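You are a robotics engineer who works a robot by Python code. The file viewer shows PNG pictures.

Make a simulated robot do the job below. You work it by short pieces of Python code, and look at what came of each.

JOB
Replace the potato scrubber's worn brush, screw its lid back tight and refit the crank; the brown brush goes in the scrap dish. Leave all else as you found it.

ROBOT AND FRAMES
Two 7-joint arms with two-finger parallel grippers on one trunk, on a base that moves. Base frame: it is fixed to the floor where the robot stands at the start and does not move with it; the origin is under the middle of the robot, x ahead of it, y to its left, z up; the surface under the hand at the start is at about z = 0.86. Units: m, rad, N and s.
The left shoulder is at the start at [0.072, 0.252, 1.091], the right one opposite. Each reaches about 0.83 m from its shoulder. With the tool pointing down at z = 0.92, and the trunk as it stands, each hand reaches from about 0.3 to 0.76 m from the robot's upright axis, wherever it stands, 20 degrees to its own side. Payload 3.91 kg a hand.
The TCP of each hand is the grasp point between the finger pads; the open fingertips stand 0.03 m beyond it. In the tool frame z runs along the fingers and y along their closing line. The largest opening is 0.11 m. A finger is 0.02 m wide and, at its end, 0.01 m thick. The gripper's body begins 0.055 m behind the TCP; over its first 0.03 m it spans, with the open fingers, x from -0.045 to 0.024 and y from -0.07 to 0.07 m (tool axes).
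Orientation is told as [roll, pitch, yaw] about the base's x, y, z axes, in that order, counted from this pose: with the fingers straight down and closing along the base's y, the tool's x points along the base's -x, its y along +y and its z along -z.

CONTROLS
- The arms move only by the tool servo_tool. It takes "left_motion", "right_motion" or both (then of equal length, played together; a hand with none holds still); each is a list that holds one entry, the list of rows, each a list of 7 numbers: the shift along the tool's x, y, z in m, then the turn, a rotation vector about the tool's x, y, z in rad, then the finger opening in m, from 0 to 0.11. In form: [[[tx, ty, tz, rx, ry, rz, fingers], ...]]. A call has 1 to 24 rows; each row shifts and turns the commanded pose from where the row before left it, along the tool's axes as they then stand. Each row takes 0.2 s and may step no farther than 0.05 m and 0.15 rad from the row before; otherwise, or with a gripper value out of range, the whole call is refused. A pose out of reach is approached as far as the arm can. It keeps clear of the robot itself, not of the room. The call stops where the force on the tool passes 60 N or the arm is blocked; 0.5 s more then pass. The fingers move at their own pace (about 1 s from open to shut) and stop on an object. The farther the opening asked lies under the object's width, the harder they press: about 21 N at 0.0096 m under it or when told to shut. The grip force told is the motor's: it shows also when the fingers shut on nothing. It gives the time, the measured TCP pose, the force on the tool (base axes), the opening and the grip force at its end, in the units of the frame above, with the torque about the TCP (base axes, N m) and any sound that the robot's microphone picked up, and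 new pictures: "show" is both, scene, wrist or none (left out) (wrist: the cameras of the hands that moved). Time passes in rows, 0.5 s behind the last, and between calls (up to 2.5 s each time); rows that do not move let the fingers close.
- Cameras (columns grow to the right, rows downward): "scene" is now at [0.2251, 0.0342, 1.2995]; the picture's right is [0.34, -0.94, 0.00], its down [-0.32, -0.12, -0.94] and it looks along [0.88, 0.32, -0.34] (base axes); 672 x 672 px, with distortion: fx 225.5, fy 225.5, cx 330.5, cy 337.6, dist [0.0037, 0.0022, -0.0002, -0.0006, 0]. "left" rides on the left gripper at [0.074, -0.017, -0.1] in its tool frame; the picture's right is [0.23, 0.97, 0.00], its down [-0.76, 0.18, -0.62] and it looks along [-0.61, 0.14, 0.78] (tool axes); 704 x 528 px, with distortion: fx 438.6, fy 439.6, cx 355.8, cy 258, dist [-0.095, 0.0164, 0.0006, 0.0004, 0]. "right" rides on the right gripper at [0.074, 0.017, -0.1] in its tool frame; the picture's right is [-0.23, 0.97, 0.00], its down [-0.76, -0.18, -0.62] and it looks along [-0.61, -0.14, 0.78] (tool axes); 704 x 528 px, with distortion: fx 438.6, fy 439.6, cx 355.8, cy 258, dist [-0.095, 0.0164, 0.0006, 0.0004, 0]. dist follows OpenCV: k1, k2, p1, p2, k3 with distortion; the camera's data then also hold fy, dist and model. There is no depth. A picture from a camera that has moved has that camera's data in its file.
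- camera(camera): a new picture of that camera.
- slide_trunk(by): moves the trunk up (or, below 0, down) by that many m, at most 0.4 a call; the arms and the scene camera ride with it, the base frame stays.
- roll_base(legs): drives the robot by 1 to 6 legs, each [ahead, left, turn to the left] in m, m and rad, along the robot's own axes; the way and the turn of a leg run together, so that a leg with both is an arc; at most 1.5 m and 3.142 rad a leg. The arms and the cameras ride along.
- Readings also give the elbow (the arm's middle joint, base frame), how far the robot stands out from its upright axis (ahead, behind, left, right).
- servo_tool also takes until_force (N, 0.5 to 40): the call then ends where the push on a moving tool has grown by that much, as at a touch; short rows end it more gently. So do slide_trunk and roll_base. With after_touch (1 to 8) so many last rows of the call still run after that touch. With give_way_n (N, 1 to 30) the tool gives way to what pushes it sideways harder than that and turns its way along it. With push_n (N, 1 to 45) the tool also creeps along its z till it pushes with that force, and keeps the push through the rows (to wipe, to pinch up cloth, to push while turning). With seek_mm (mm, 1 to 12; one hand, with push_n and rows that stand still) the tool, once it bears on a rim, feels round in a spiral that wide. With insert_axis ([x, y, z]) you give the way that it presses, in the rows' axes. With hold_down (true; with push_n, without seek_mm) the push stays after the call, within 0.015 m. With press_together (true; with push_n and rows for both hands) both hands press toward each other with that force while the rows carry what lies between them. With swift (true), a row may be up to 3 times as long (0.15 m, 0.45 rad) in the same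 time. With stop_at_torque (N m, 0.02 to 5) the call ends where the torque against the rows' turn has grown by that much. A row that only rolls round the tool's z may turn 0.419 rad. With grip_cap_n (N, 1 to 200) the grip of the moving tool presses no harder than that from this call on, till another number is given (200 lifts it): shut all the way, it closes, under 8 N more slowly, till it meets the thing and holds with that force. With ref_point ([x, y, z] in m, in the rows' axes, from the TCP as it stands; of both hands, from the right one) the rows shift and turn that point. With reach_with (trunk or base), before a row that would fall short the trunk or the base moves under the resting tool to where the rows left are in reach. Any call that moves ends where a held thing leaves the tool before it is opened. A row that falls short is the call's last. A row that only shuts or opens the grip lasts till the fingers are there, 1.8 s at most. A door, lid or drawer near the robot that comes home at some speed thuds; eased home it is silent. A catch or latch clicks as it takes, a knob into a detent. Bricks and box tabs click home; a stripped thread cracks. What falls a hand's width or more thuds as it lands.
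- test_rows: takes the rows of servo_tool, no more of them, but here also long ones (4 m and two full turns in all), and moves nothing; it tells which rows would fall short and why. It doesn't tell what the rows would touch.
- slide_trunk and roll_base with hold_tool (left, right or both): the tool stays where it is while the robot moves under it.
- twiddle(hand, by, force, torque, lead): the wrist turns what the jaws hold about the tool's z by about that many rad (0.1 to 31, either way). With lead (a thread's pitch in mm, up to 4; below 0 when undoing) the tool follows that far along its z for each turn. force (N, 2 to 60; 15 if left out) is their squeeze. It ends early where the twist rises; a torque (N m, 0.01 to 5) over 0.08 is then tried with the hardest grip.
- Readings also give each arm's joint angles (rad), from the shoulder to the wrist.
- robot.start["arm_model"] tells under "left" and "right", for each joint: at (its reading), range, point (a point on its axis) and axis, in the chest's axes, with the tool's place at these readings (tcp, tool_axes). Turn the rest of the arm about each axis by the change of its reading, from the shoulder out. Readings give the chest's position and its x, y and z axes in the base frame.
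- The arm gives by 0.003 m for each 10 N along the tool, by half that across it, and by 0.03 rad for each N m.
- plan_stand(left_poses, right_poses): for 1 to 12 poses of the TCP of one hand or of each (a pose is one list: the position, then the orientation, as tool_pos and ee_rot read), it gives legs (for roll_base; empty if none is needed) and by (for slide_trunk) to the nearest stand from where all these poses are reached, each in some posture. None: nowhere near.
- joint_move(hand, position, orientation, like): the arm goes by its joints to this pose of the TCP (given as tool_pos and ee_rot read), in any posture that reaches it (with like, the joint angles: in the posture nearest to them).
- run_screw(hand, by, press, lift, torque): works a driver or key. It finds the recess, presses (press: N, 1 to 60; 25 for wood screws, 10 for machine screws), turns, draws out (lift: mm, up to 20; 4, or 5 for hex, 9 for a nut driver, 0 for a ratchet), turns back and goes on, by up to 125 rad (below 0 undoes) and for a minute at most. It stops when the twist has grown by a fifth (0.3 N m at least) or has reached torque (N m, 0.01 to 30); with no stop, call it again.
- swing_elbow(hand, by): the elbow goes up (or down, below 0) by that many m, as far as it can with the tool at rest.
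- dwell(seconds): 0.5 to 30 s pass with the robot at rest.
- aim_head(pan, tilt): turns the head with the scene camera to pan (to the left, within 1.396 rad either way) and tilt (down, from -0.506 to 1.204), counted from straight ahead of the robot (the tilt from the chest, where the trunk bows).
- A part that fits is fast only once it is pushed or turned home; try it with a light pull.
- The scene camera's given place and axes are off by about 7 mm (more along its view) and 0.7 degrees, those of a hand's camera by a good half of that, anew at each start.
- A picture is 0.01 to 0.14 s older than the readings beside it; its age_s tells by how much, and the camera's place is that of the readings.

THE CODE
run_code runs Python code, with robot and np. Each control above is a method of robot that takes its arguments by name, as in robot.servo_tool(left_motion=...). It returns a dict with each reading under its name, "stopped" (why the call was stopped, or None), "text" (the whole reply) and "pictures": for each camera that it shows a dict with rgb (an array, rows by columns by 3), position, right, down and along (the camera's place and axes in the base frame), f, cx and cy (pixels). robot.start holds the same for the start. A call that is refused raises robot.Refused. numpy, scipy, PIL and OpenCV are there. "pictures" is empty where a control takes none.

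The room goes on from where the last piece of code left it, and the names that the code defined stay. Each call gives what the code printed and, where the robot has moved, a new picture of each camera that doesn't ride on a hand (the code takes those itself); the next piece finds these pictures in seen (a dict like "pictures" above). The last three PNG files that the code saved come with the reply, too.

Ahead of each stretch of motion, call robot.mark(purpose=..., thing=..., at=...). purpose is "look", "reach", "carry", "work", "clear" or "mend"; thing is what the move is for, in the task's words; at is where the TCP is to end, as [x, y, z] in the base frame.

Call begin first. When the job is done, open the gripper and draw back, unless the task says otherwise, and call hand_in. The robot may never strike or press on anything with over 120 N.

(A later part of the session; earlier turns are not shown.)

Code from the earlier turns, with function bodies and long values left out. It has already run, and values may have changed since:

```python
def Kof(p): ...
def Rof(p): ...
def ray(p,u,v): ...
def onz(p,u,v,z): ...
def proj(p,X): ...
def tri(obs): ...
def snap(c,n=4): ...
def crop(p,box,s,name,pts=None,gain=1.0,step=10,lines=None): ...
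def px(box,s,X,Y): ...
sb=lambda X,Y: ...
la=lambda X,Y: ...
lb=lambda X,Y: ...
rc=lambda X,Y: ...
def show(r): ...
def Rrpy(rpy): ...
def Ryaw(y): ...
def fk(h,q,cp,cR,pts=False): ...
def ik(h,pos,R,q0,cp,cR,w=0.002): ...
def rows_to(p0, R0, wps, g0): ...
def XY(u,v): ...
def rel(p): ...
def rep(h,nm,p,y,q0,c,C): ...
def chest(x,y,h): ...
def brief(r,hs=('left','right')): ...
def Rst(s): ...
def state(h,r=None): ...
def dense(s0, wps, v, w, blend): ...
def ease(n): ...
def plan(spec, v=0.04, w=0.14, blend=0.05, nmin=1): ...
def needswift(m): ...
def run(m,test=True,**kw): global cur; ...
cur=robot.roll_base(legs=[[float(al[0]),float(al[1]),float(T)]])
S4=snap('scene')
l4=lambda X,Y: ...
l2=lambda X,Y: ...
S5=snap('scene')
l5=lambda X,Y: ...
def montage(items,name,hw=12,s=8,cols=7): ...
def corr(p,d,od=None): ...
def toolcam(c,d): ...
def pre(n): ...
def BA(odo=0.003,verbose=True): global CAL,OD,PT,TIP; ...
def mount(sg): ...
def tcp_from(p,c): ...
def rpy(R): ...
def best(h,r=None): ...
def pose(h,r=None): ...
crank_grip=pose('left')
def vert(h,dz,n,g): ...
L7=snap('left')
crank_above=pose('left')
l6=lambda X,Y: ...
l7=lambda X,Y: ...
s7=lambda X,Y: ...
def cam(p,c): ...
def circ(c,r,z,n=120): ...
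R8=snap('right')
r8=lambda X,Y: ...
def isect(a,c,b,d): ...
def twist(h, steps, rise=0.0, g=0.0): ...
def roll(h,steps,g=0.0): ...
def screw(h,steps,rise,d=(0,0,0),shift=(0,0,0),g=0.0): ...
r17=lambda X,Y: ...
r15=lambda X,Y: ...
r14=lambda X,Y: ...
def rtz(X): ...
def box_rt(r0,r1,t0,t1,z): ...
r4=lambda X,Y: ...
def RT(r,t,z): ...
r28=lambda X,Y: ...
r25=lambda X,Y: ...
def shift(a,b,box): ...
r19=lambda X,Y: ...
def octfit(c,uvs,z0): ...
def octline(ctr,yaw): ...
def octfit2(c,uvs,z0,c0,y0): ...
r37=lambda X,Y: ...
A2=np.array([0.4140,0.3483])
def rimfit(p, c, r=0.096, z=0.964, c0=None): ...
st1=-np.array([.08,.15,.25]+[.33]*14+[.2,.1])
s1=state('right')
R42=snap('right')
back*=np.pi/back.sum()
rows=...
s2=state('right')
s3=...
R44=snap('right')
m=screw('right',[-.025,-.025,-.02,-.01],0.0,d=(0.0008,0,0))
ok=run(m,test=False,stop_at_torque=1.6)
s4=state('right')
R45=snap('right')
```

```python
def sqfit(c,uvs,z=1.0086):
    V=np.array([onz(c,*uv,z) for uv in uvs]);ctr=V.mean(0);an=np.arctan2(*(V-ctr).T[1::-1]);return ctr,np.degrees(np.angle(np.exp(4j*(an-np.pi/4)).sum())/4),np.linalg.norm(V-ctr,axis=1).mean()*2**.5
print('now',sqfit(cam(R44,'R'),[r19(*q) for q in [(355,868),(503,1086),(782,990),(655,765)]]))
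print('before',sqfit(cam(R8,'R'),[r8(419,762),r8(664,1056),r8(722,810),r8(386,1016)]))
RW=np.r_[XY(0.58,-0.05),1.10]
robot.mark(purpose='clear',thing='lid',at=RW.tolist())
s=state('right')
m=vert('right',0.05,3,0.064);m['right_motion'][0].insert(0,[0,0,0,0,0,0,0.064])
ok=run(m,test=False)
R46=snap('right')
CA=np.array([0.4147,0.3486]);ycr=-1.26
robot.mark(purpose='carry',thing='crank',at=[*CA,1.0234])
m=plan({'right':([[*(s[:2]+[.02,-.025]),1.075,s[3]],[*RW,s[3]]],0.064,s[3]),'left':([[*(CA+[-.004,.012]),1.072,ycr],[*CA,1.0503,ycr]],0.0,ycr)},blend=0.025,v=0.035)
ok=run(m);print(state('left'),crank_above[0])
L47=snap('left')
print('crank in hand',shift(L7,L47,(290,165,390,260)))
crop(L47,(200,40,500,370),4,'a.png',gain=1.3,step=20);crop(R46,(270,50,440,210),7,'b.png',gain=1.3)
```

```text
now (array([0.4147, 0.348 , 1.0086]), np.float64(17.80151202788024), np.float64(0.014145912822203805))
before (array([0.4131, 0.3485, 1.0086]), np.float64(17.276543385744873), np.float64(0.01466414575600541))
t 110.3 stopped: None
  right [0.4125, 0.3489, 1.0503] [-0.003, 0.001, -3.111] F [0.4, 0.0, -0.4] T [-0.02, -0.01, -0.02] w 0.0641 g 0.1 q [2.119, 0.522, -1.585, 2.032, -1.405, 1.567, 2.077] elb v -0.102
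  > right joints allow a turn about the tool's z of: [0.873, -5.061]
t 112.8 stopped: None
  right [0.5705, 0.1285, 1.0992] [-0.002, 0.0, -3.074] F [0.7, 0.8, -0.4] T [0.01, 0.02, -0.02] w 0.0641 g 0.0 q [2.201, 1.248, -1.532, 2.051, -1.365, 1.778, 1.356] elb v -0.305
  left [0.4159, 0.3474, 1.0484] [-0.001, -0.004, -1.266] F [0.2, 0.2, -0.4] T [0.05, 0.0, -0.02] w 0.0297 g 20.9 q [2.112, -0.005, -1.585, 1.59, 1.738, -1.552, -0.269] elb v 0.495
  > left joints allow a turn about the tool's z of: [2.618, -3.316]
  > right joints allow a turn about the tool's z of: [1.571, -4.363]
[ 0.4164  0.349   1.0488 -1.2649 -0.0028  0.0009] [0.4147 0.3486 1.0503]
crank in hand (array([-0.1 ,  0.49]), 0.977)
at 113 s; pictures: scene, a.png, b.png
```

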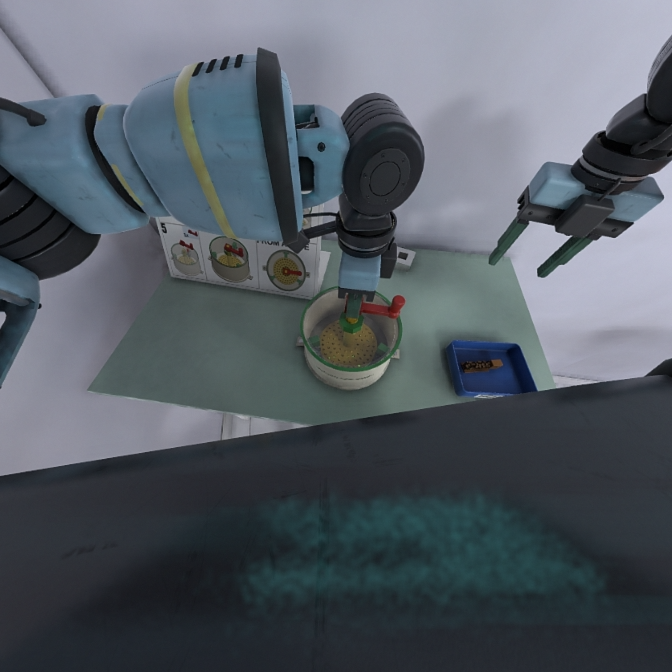

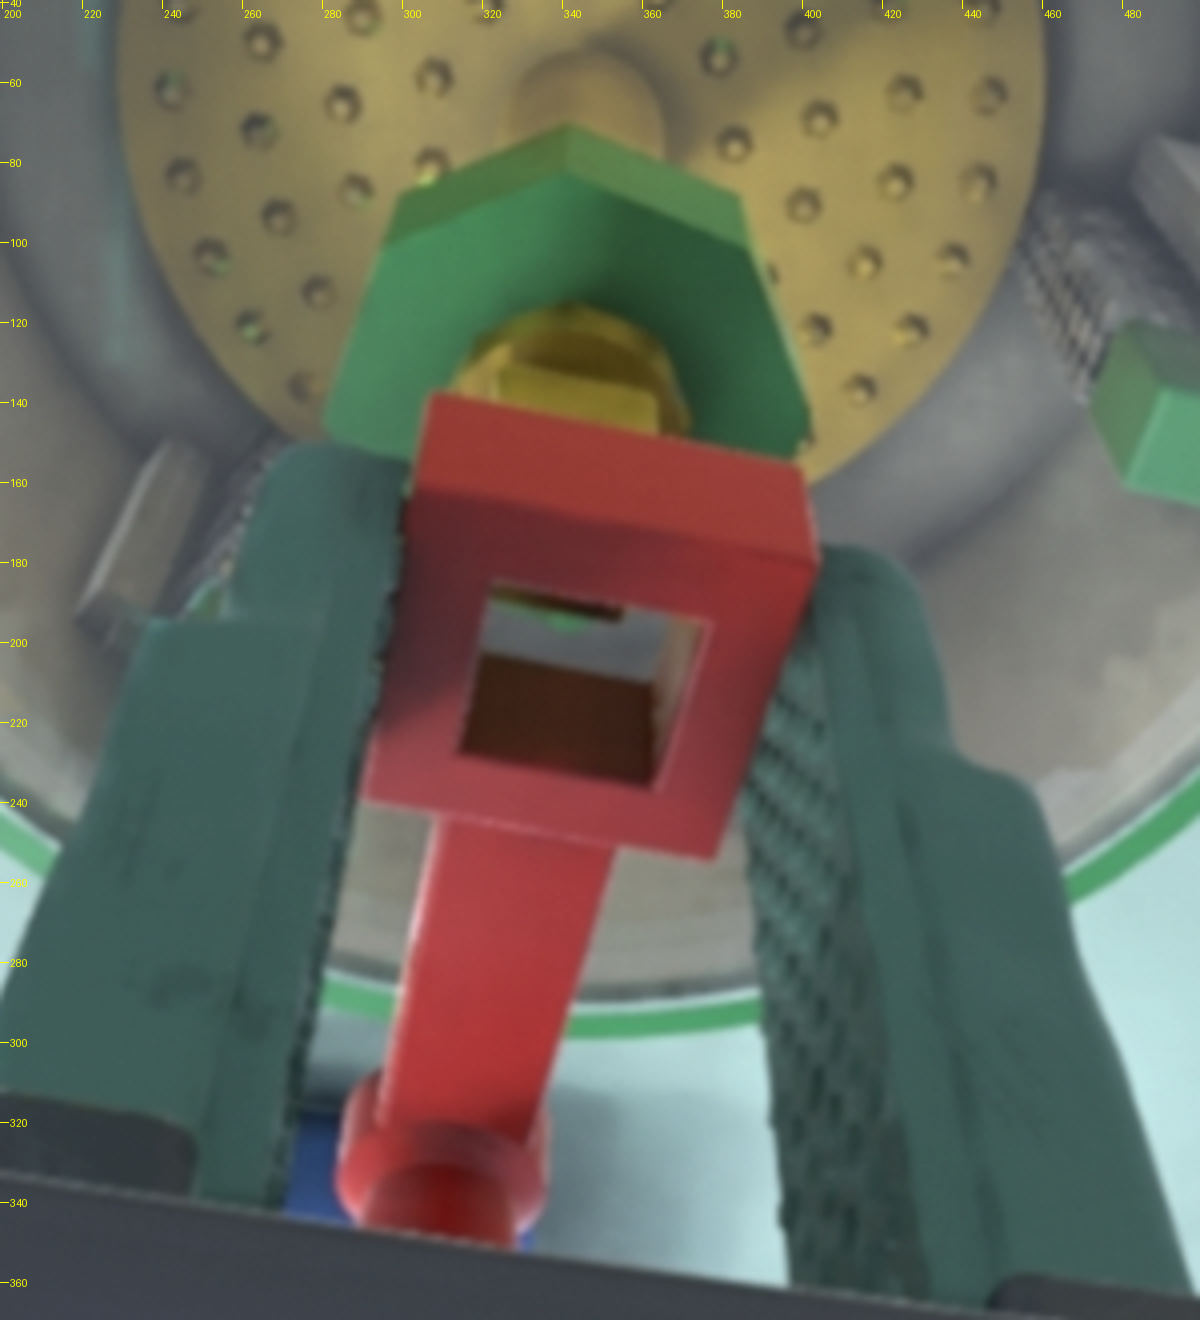

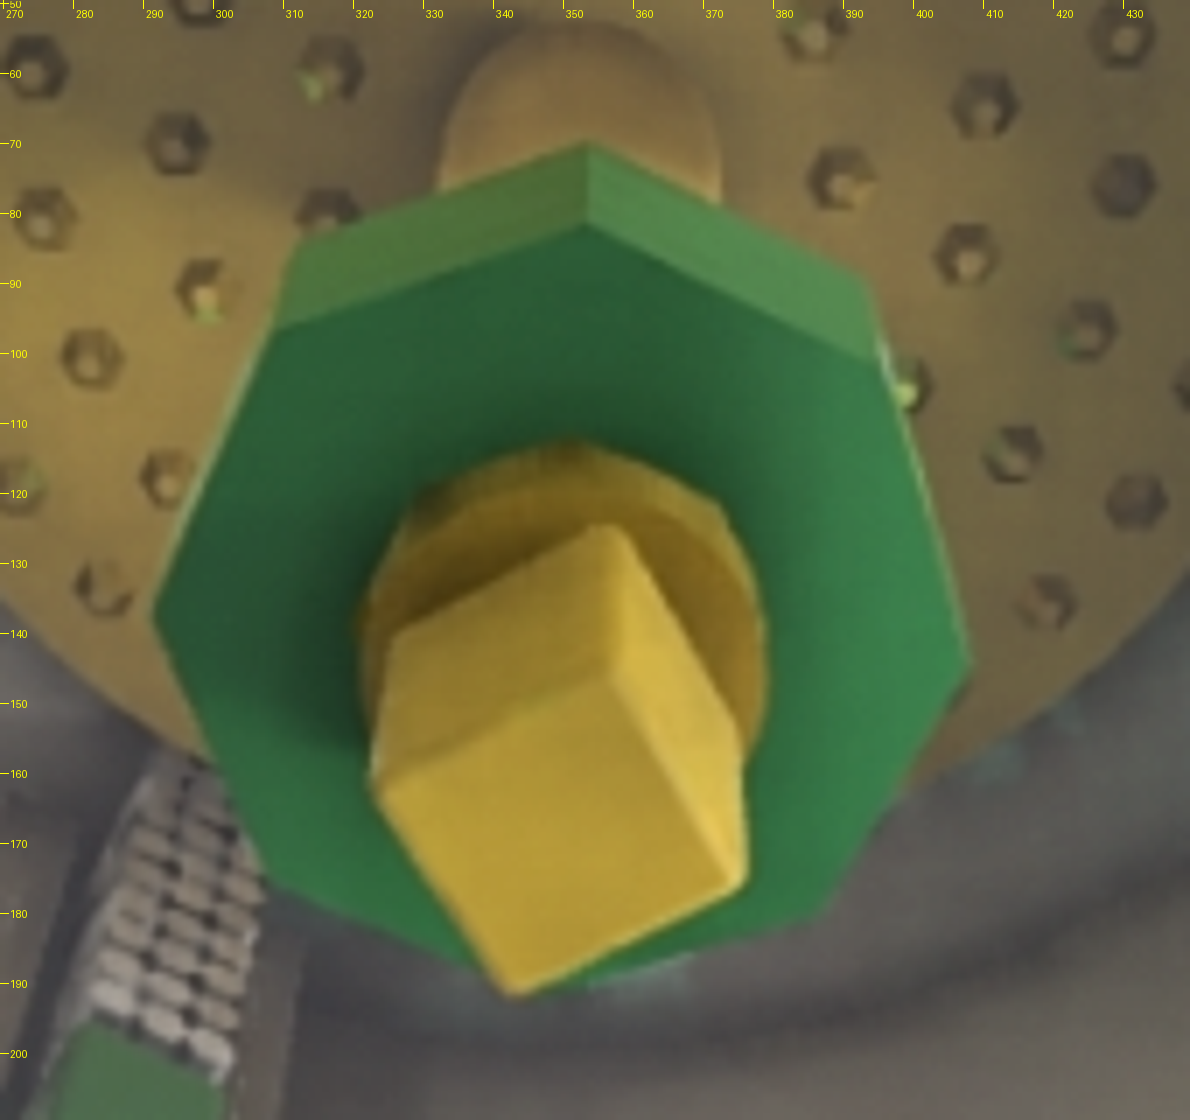

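```python
p,R=pose('left');sh=R@np.array([0.0002,-0.0012,0])
zs=[.002,.006,.009,.012,.016,.020,.023,.026,.029,.031]
m={'left_motion':[rows_to(p,R,[(p+sh-[0,0,z],R,0.0) for z in zs],0)]}
robot.mark(purpose='work',thing='crank',at=[*CA,1.0234])
ok=run(m,until_force=8);print(state('left'),crank_grip[0])
L48=snap('left')
crop(L48,(200,90,500,370),4,'a.png',gain=1.3,step=20)
```

```text
t 115.5 stopped: stopped in row 10 (left hand): the force on the tool changed by as much as was asked; the commanded pose now lies on the row's line, as far along as the tool got
  left [0.414, 0.3486, 1.0235] [-0.001, -0.004, -1.266] F [0.7, 0.7, 1.4] T [-0.03, -0.01, -0.01] w 0.0297 g 20.7 q [2.068, 0.0, -1.614, 1.614, 1.693, -1.52, -0.253] elb v 0.5
  > left joints allow a turn about the tool's z of: [2.618, -3.316]
  > stopped in row 10 (left hand): the force on the tool changed by as much as was asked; the commanded pose now lies on the row's line, as far along as the tool got
[ 0.414   0.3485  1.023  -1.2649 -0.0041  0.0006] [0.4148 0.3486 1.0234]
at 116 s; pictures: scene, a.png
```

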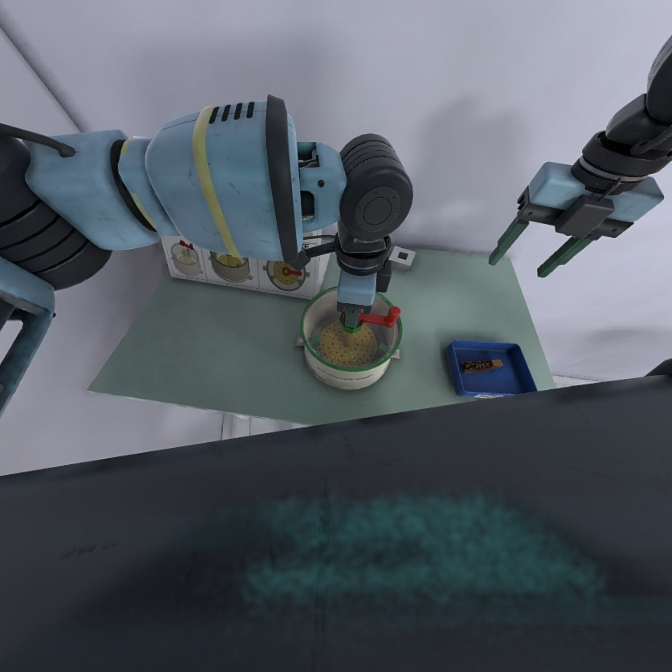

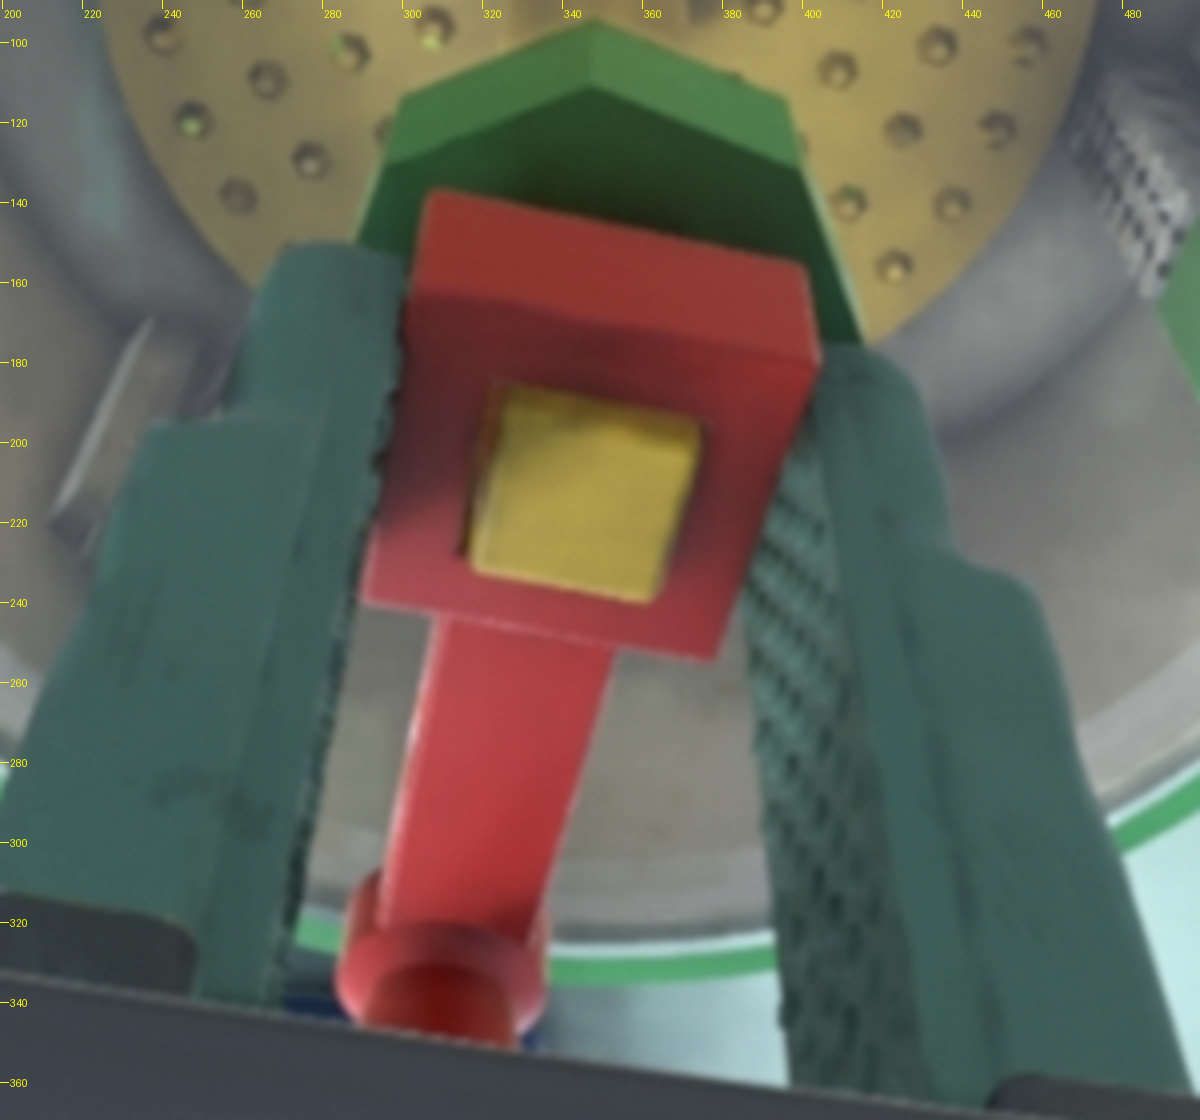

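```python
m=vert('left',-0.005,3,0.0);m['left_motion'][0]+=[[0,0,0,0,0,0,0.0]]*2
ok=run(m,test=False);L49=snap('left');print('pressed',shift(L48,L49,(300,85,400,130)))
m=vert('left',0.0068,3,0.0);m['left_motion'][0]+=[[0,0,0,0,0,0,0.0]]*2
ok=run(m,test=False);L50=snap('left');print('pulled',shift(L48,L50,(300,85,400,130)),state('left'))
crop(L50,(200,90,500,370),4,'a.png',gain=1.3,step=20)
```

```text
t 116.6 stopped: None
  left [0.4139, 0.3486, 1.0234] [0.003, -0.007, -1.259] F [1.5, 0.1, 11.7] T [-0.13, -0.06, -0.08] w 0.0297 g 20.9 q [2.066, 0.002, -1.613, 1.618, 1.689, -1.517, -0.246] elb v 0.5
  > left_mean force: [1.36, -0.19, 11.67]
  > right_mean force: [0.09, 0.38, 0.08]
  > left joints allow a turn about the tool's z of: [2.618, -3.316]
pressed (array([-0.39, -0.29]), 0.995)
t 117.7 stopped: None
  left [0.4136, 0.3488, 1.0242] [0.0, 0.001, -1.256] F [0.6, -0.9, -0.5] T [0.02, -0.02, 0.01] w 0.0297 g 20.6 q [2.07, -0.002, -1.611, 1.613, 1.693, -1.525, -0.244] elb v 0.499
  > left_mean force: [-0.17, -0.57, -0.89]
  > right_mean force: [0.45, 0.2, 0.01]
  > left joints allow a turn about the tool's z of: [2.618, -3.316]
pulled (array([-0.99, -0.22]), 0.988) [ 0.4135  0.3491  1.025  -1.2562  0.0006  0.0006]
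at 118 s; pictures: scene, a.png
```

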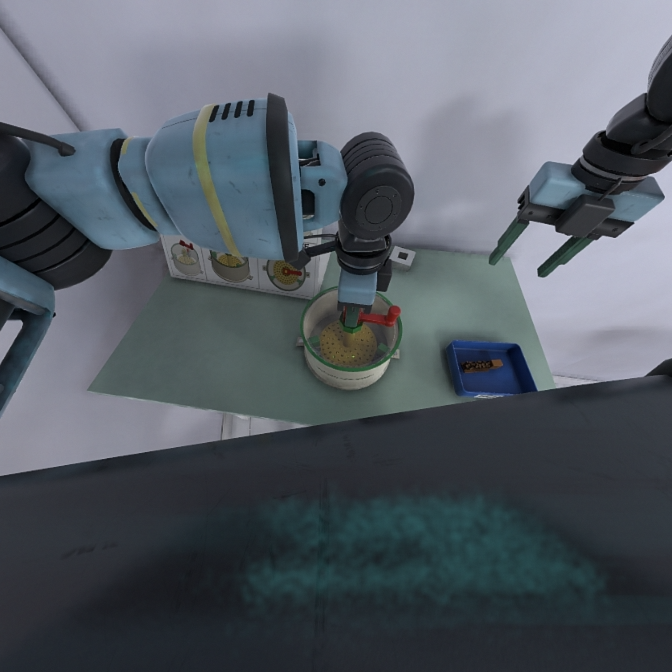

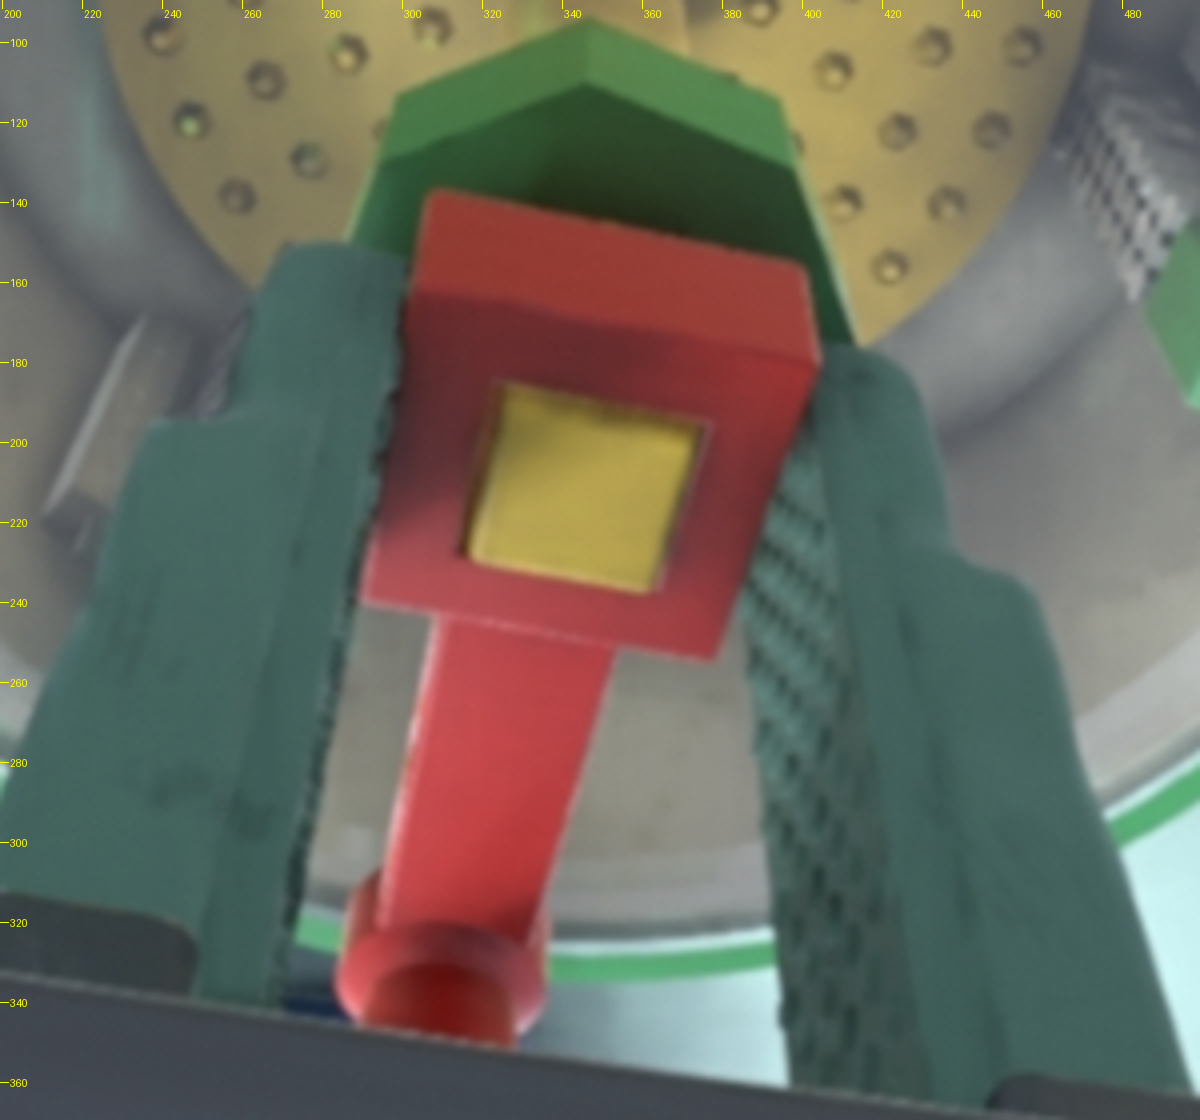

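```python
p,R=pose('left');sh=R@np.array([0,0.0003,0])
w=[(p+sh+[0,0,z],R,0.0) for z in (-.002,-.005,-.0075,-.0075,-.002)]
m={'left_motion':[rows_to(p,R,w,0)]}
ok=run(m,test=False);print(state('left'))
robot.mark(purpose='clear',thing='crank',at=[*CA,1.057])
m=vert('left',0.034,3,0.052);m['left_motion'][0].insert(0,[0,0,0,0,0,0,0.052])
ok=run(m,test=False);print(state('left'))
L51=snap('left');S51=snap('scene');c=cam(L51,'L')
crop(L51,(270,60,450,370),4,'a.png',gain=1.3,step=20,pts=proj(c,[PT[k] for k in ['hubNL','hubFL','hubNR','hubFR','hubNLb','knob','shaft']]))
crop(S51,(295,270,415,395),8,'b.png',gain=1.4);crop(S5,(295,270,415,395),8,'c.png',gain=1.4)
```

```text
t 119.1 stopped: None
  left [0.4135, 0.3497, 1.0237] [0.0, -0.001, -1.256] F [0.9, 0.3, 0.0] T [0.02, -0.04, -0.02] w 0.0297 g 21.2 q [2.066, -0.002, -1.611, 1.613, 1.688, -1.527, -0.244] elb v 0.5
  > left joints allow a turn about the tool's z of: [2.618, -3.316]
[ 0.4135  0.3497  1.0242 -1.2563  0.      0.0001]
t 120.6 stopped: None
  left [0.4137, 0.3481, 1.0559] [0.0, 0.001, -1.256] F [-0.4, 0.2, -0.2] T [0.0, 0.0, 0.0] w 0.0528 g 0.1 q [2.108, -0.003, -1.559, 1.597, 1.731, -1.58, -0.251] elb v 0.496
  > left joints allow a turn about the tool's z of: [2.618, -3.316]
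[ 0.4138  0.3489  1.0564 -1.2557  0.0026  0.0006]
at 121 s; pictures: scene, a.png, b.png, c.png
```

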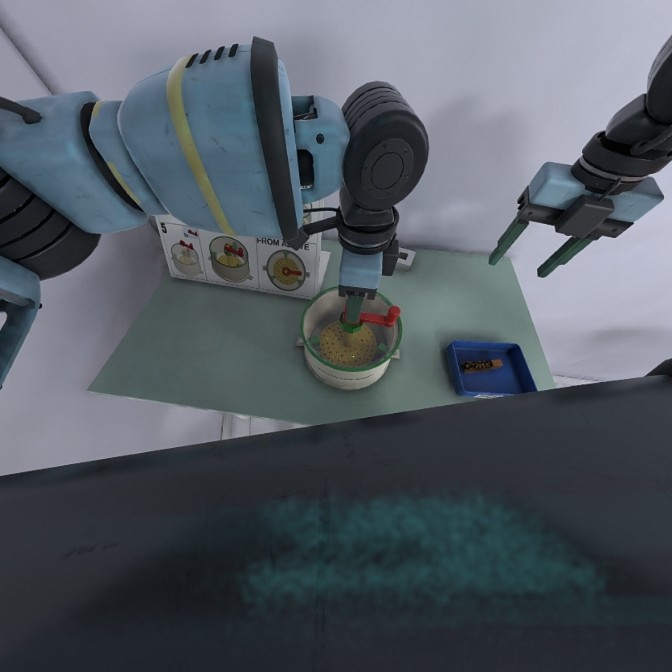

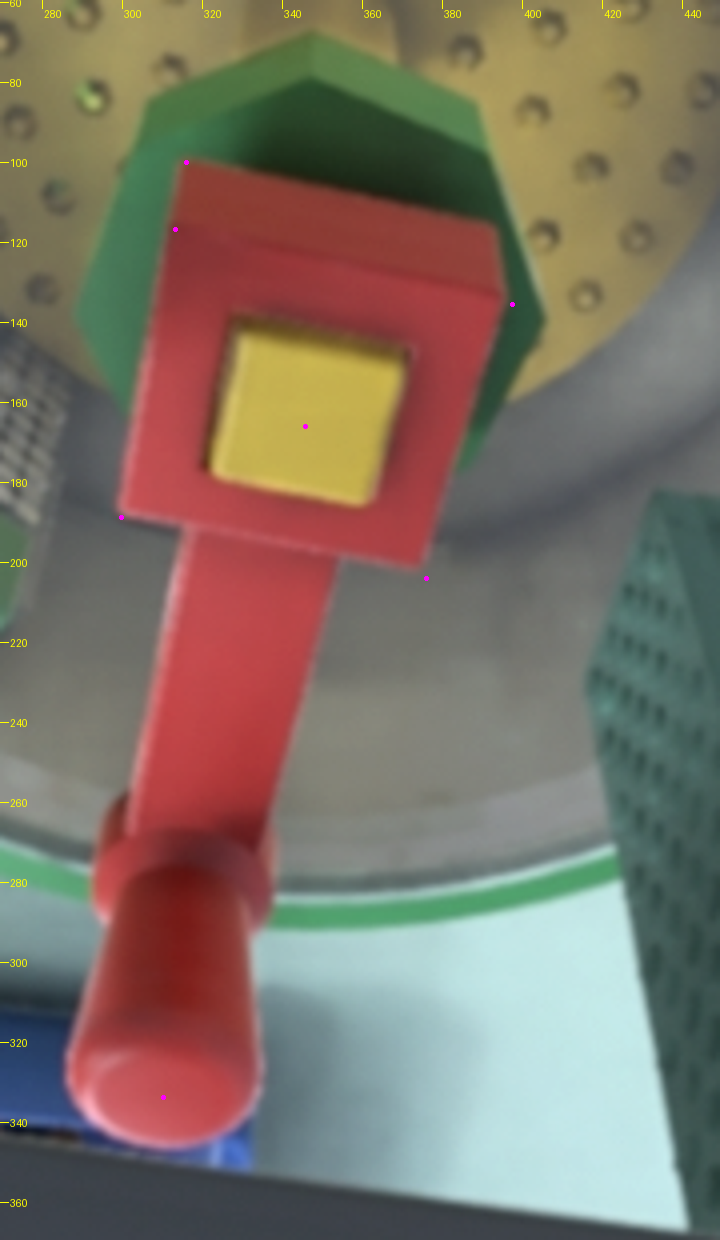

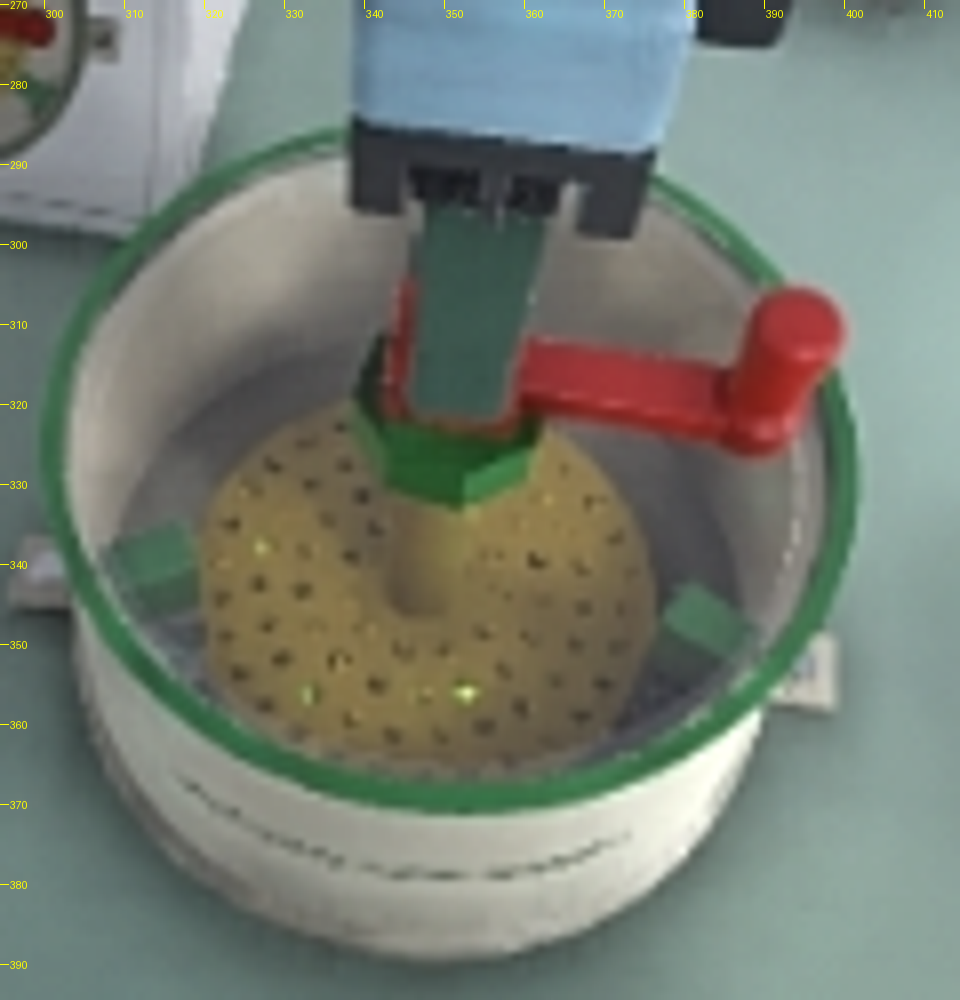

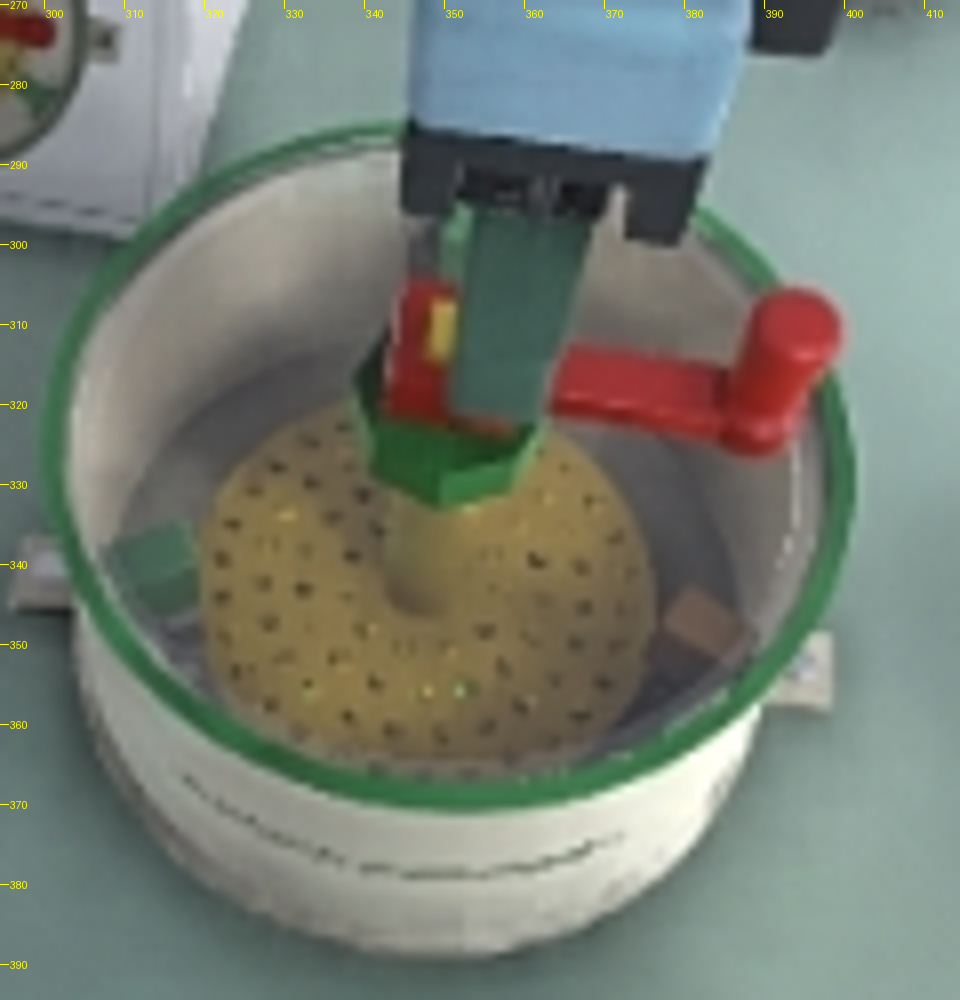

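```python
E=[0.3365,0.474,1.19];s=state('left')
robot.mark(purpose='clear',thing='crank',at=E)
ok=run(plan({'left':([[*s[:2],1.085,ycr],[*E,ycr]],lambda f:0.052 if f<.1 else 0.09,ycr)},blend=0.02))
L52=snap('left');S52=snap('scene');R52=snap('right')
crop(L52,(225,50,485,360),4,'a.png',gain=1.3,step=20);crop(S52,(150,140,565,410),3,'b.png',gain=1.2,step=50);crop(S4,(150,140,565,410),3,'c.png',gain=1.2,step=50)
print('dish',shift(S4,S52,(440,335,470,358)),'holder',shift(S4,S52,(384,260,416,275)),'card',shift(S4,S52,(265,235,325,300)))
```

```text
t 122.5 stopped: None
  left [0.3393, 0.4745, 1.1897] [0.001, -0.001, -1.268] F [-0.2, 0.2, -0.4] T [-0.04, 0.05, -0.01] w 0.0895 g 0.1 q [2.34, 0.396, -1.442, 1.778, 1.991, -1.759, -0.419] elb v 0.613
  > left joints allow a turn about the tool's z of: [2.618, -3.665]
dish (array([0.39, 0.08]), 0.922) holder (array([ 0.48, -0.37]), 0.931) card (array([ 0.09, -0.27]), 0.991)
at 123 s; pictures: scene, a.png, b.png, c.png
```

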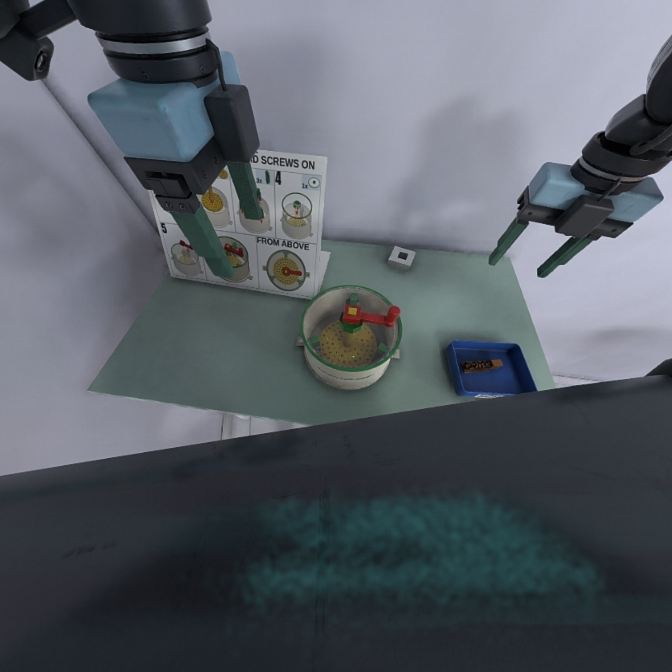

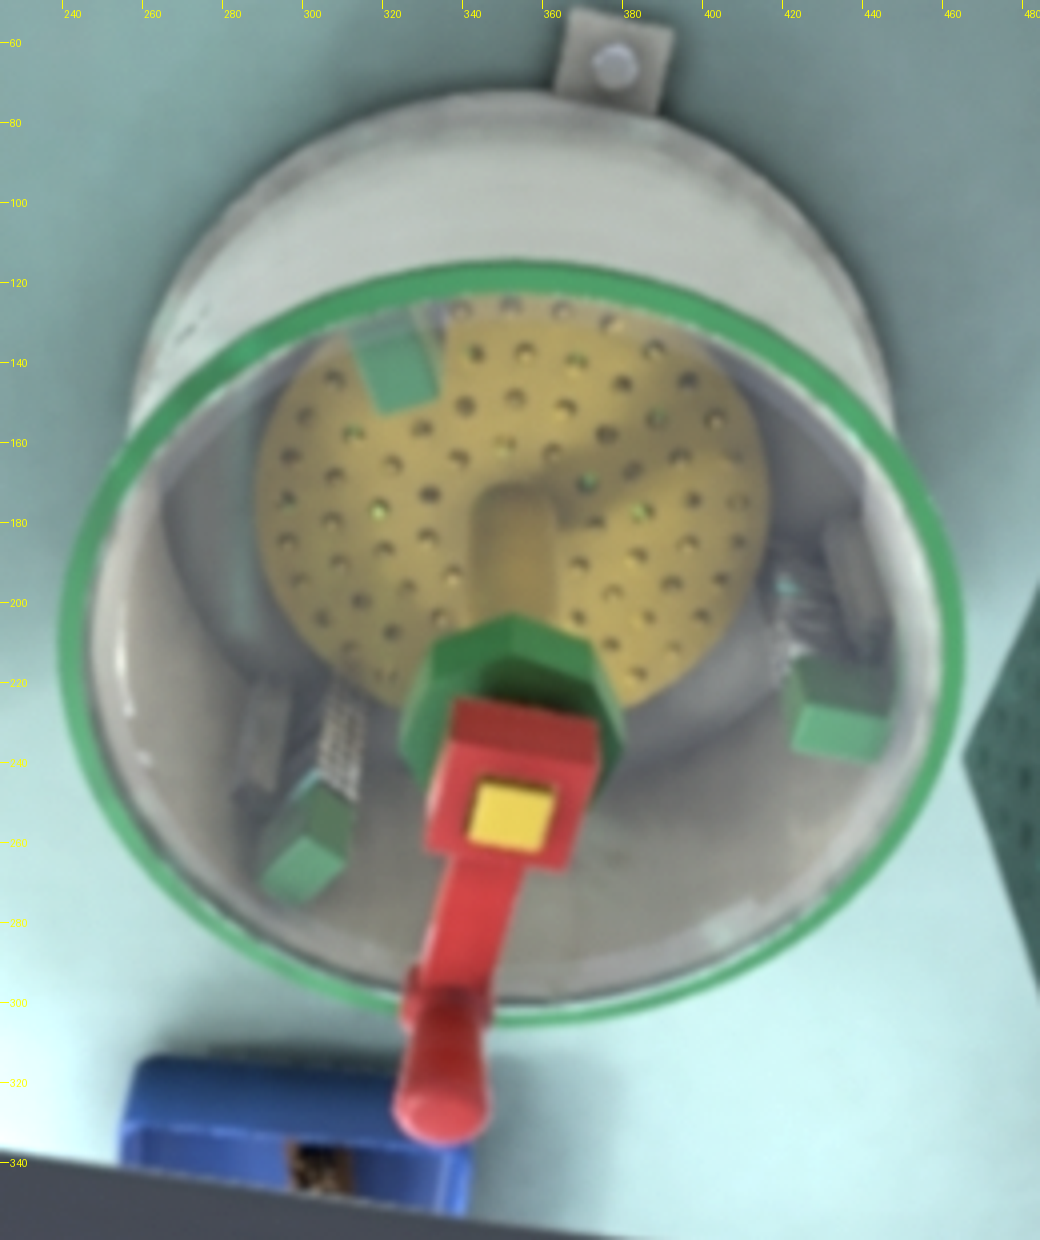

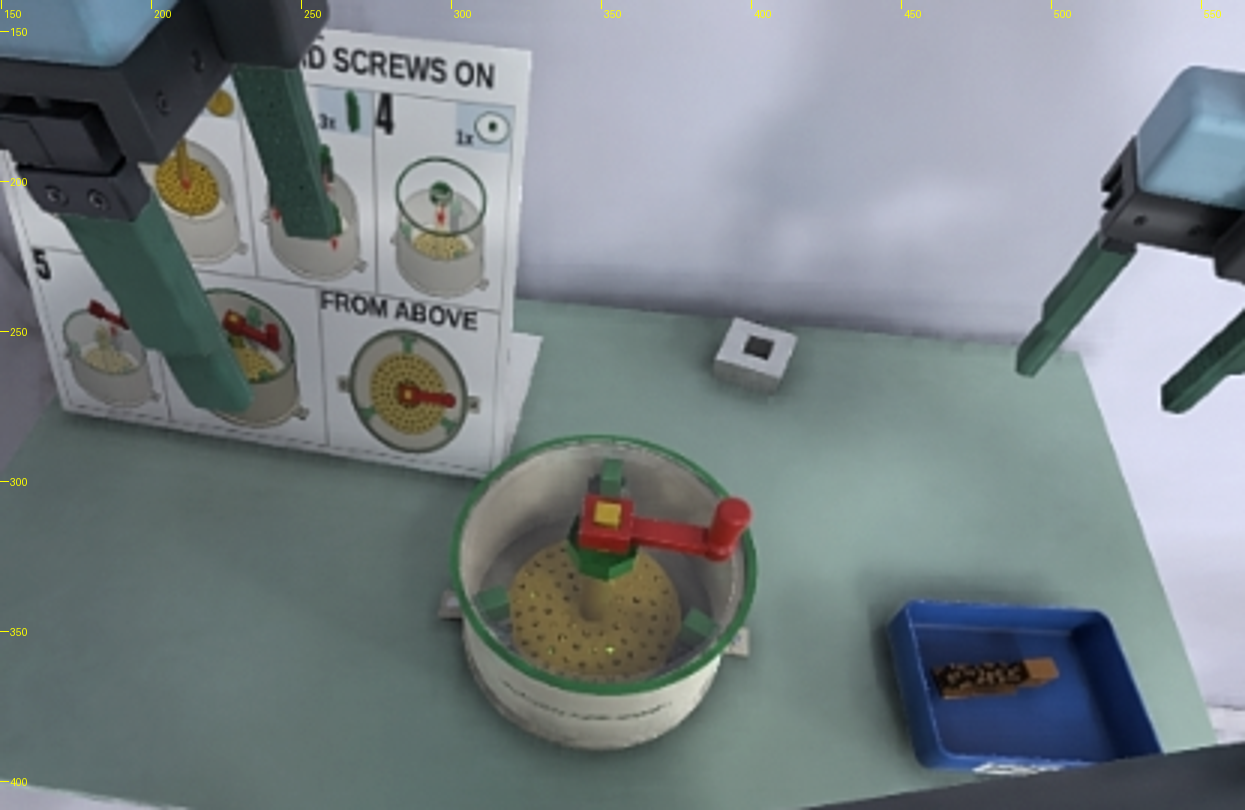

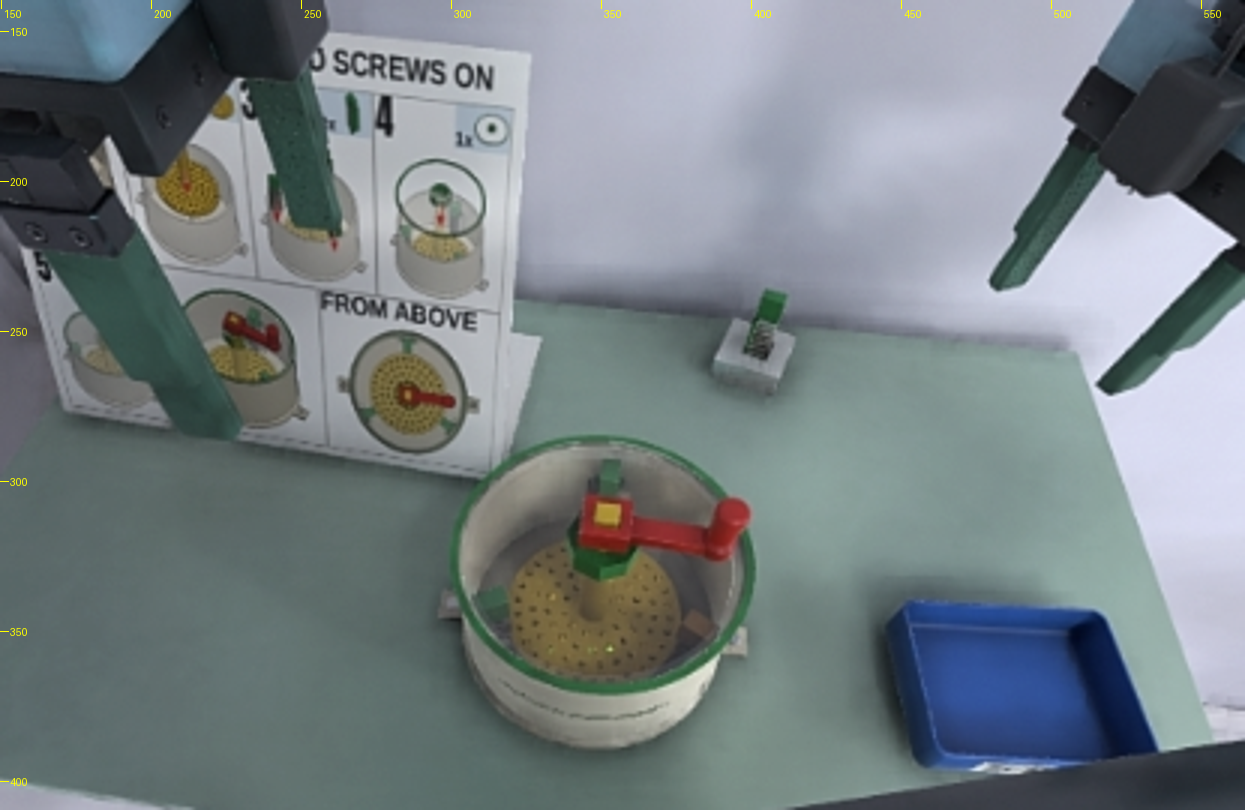

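Request:
hand_in()

```text
Handed in.
```

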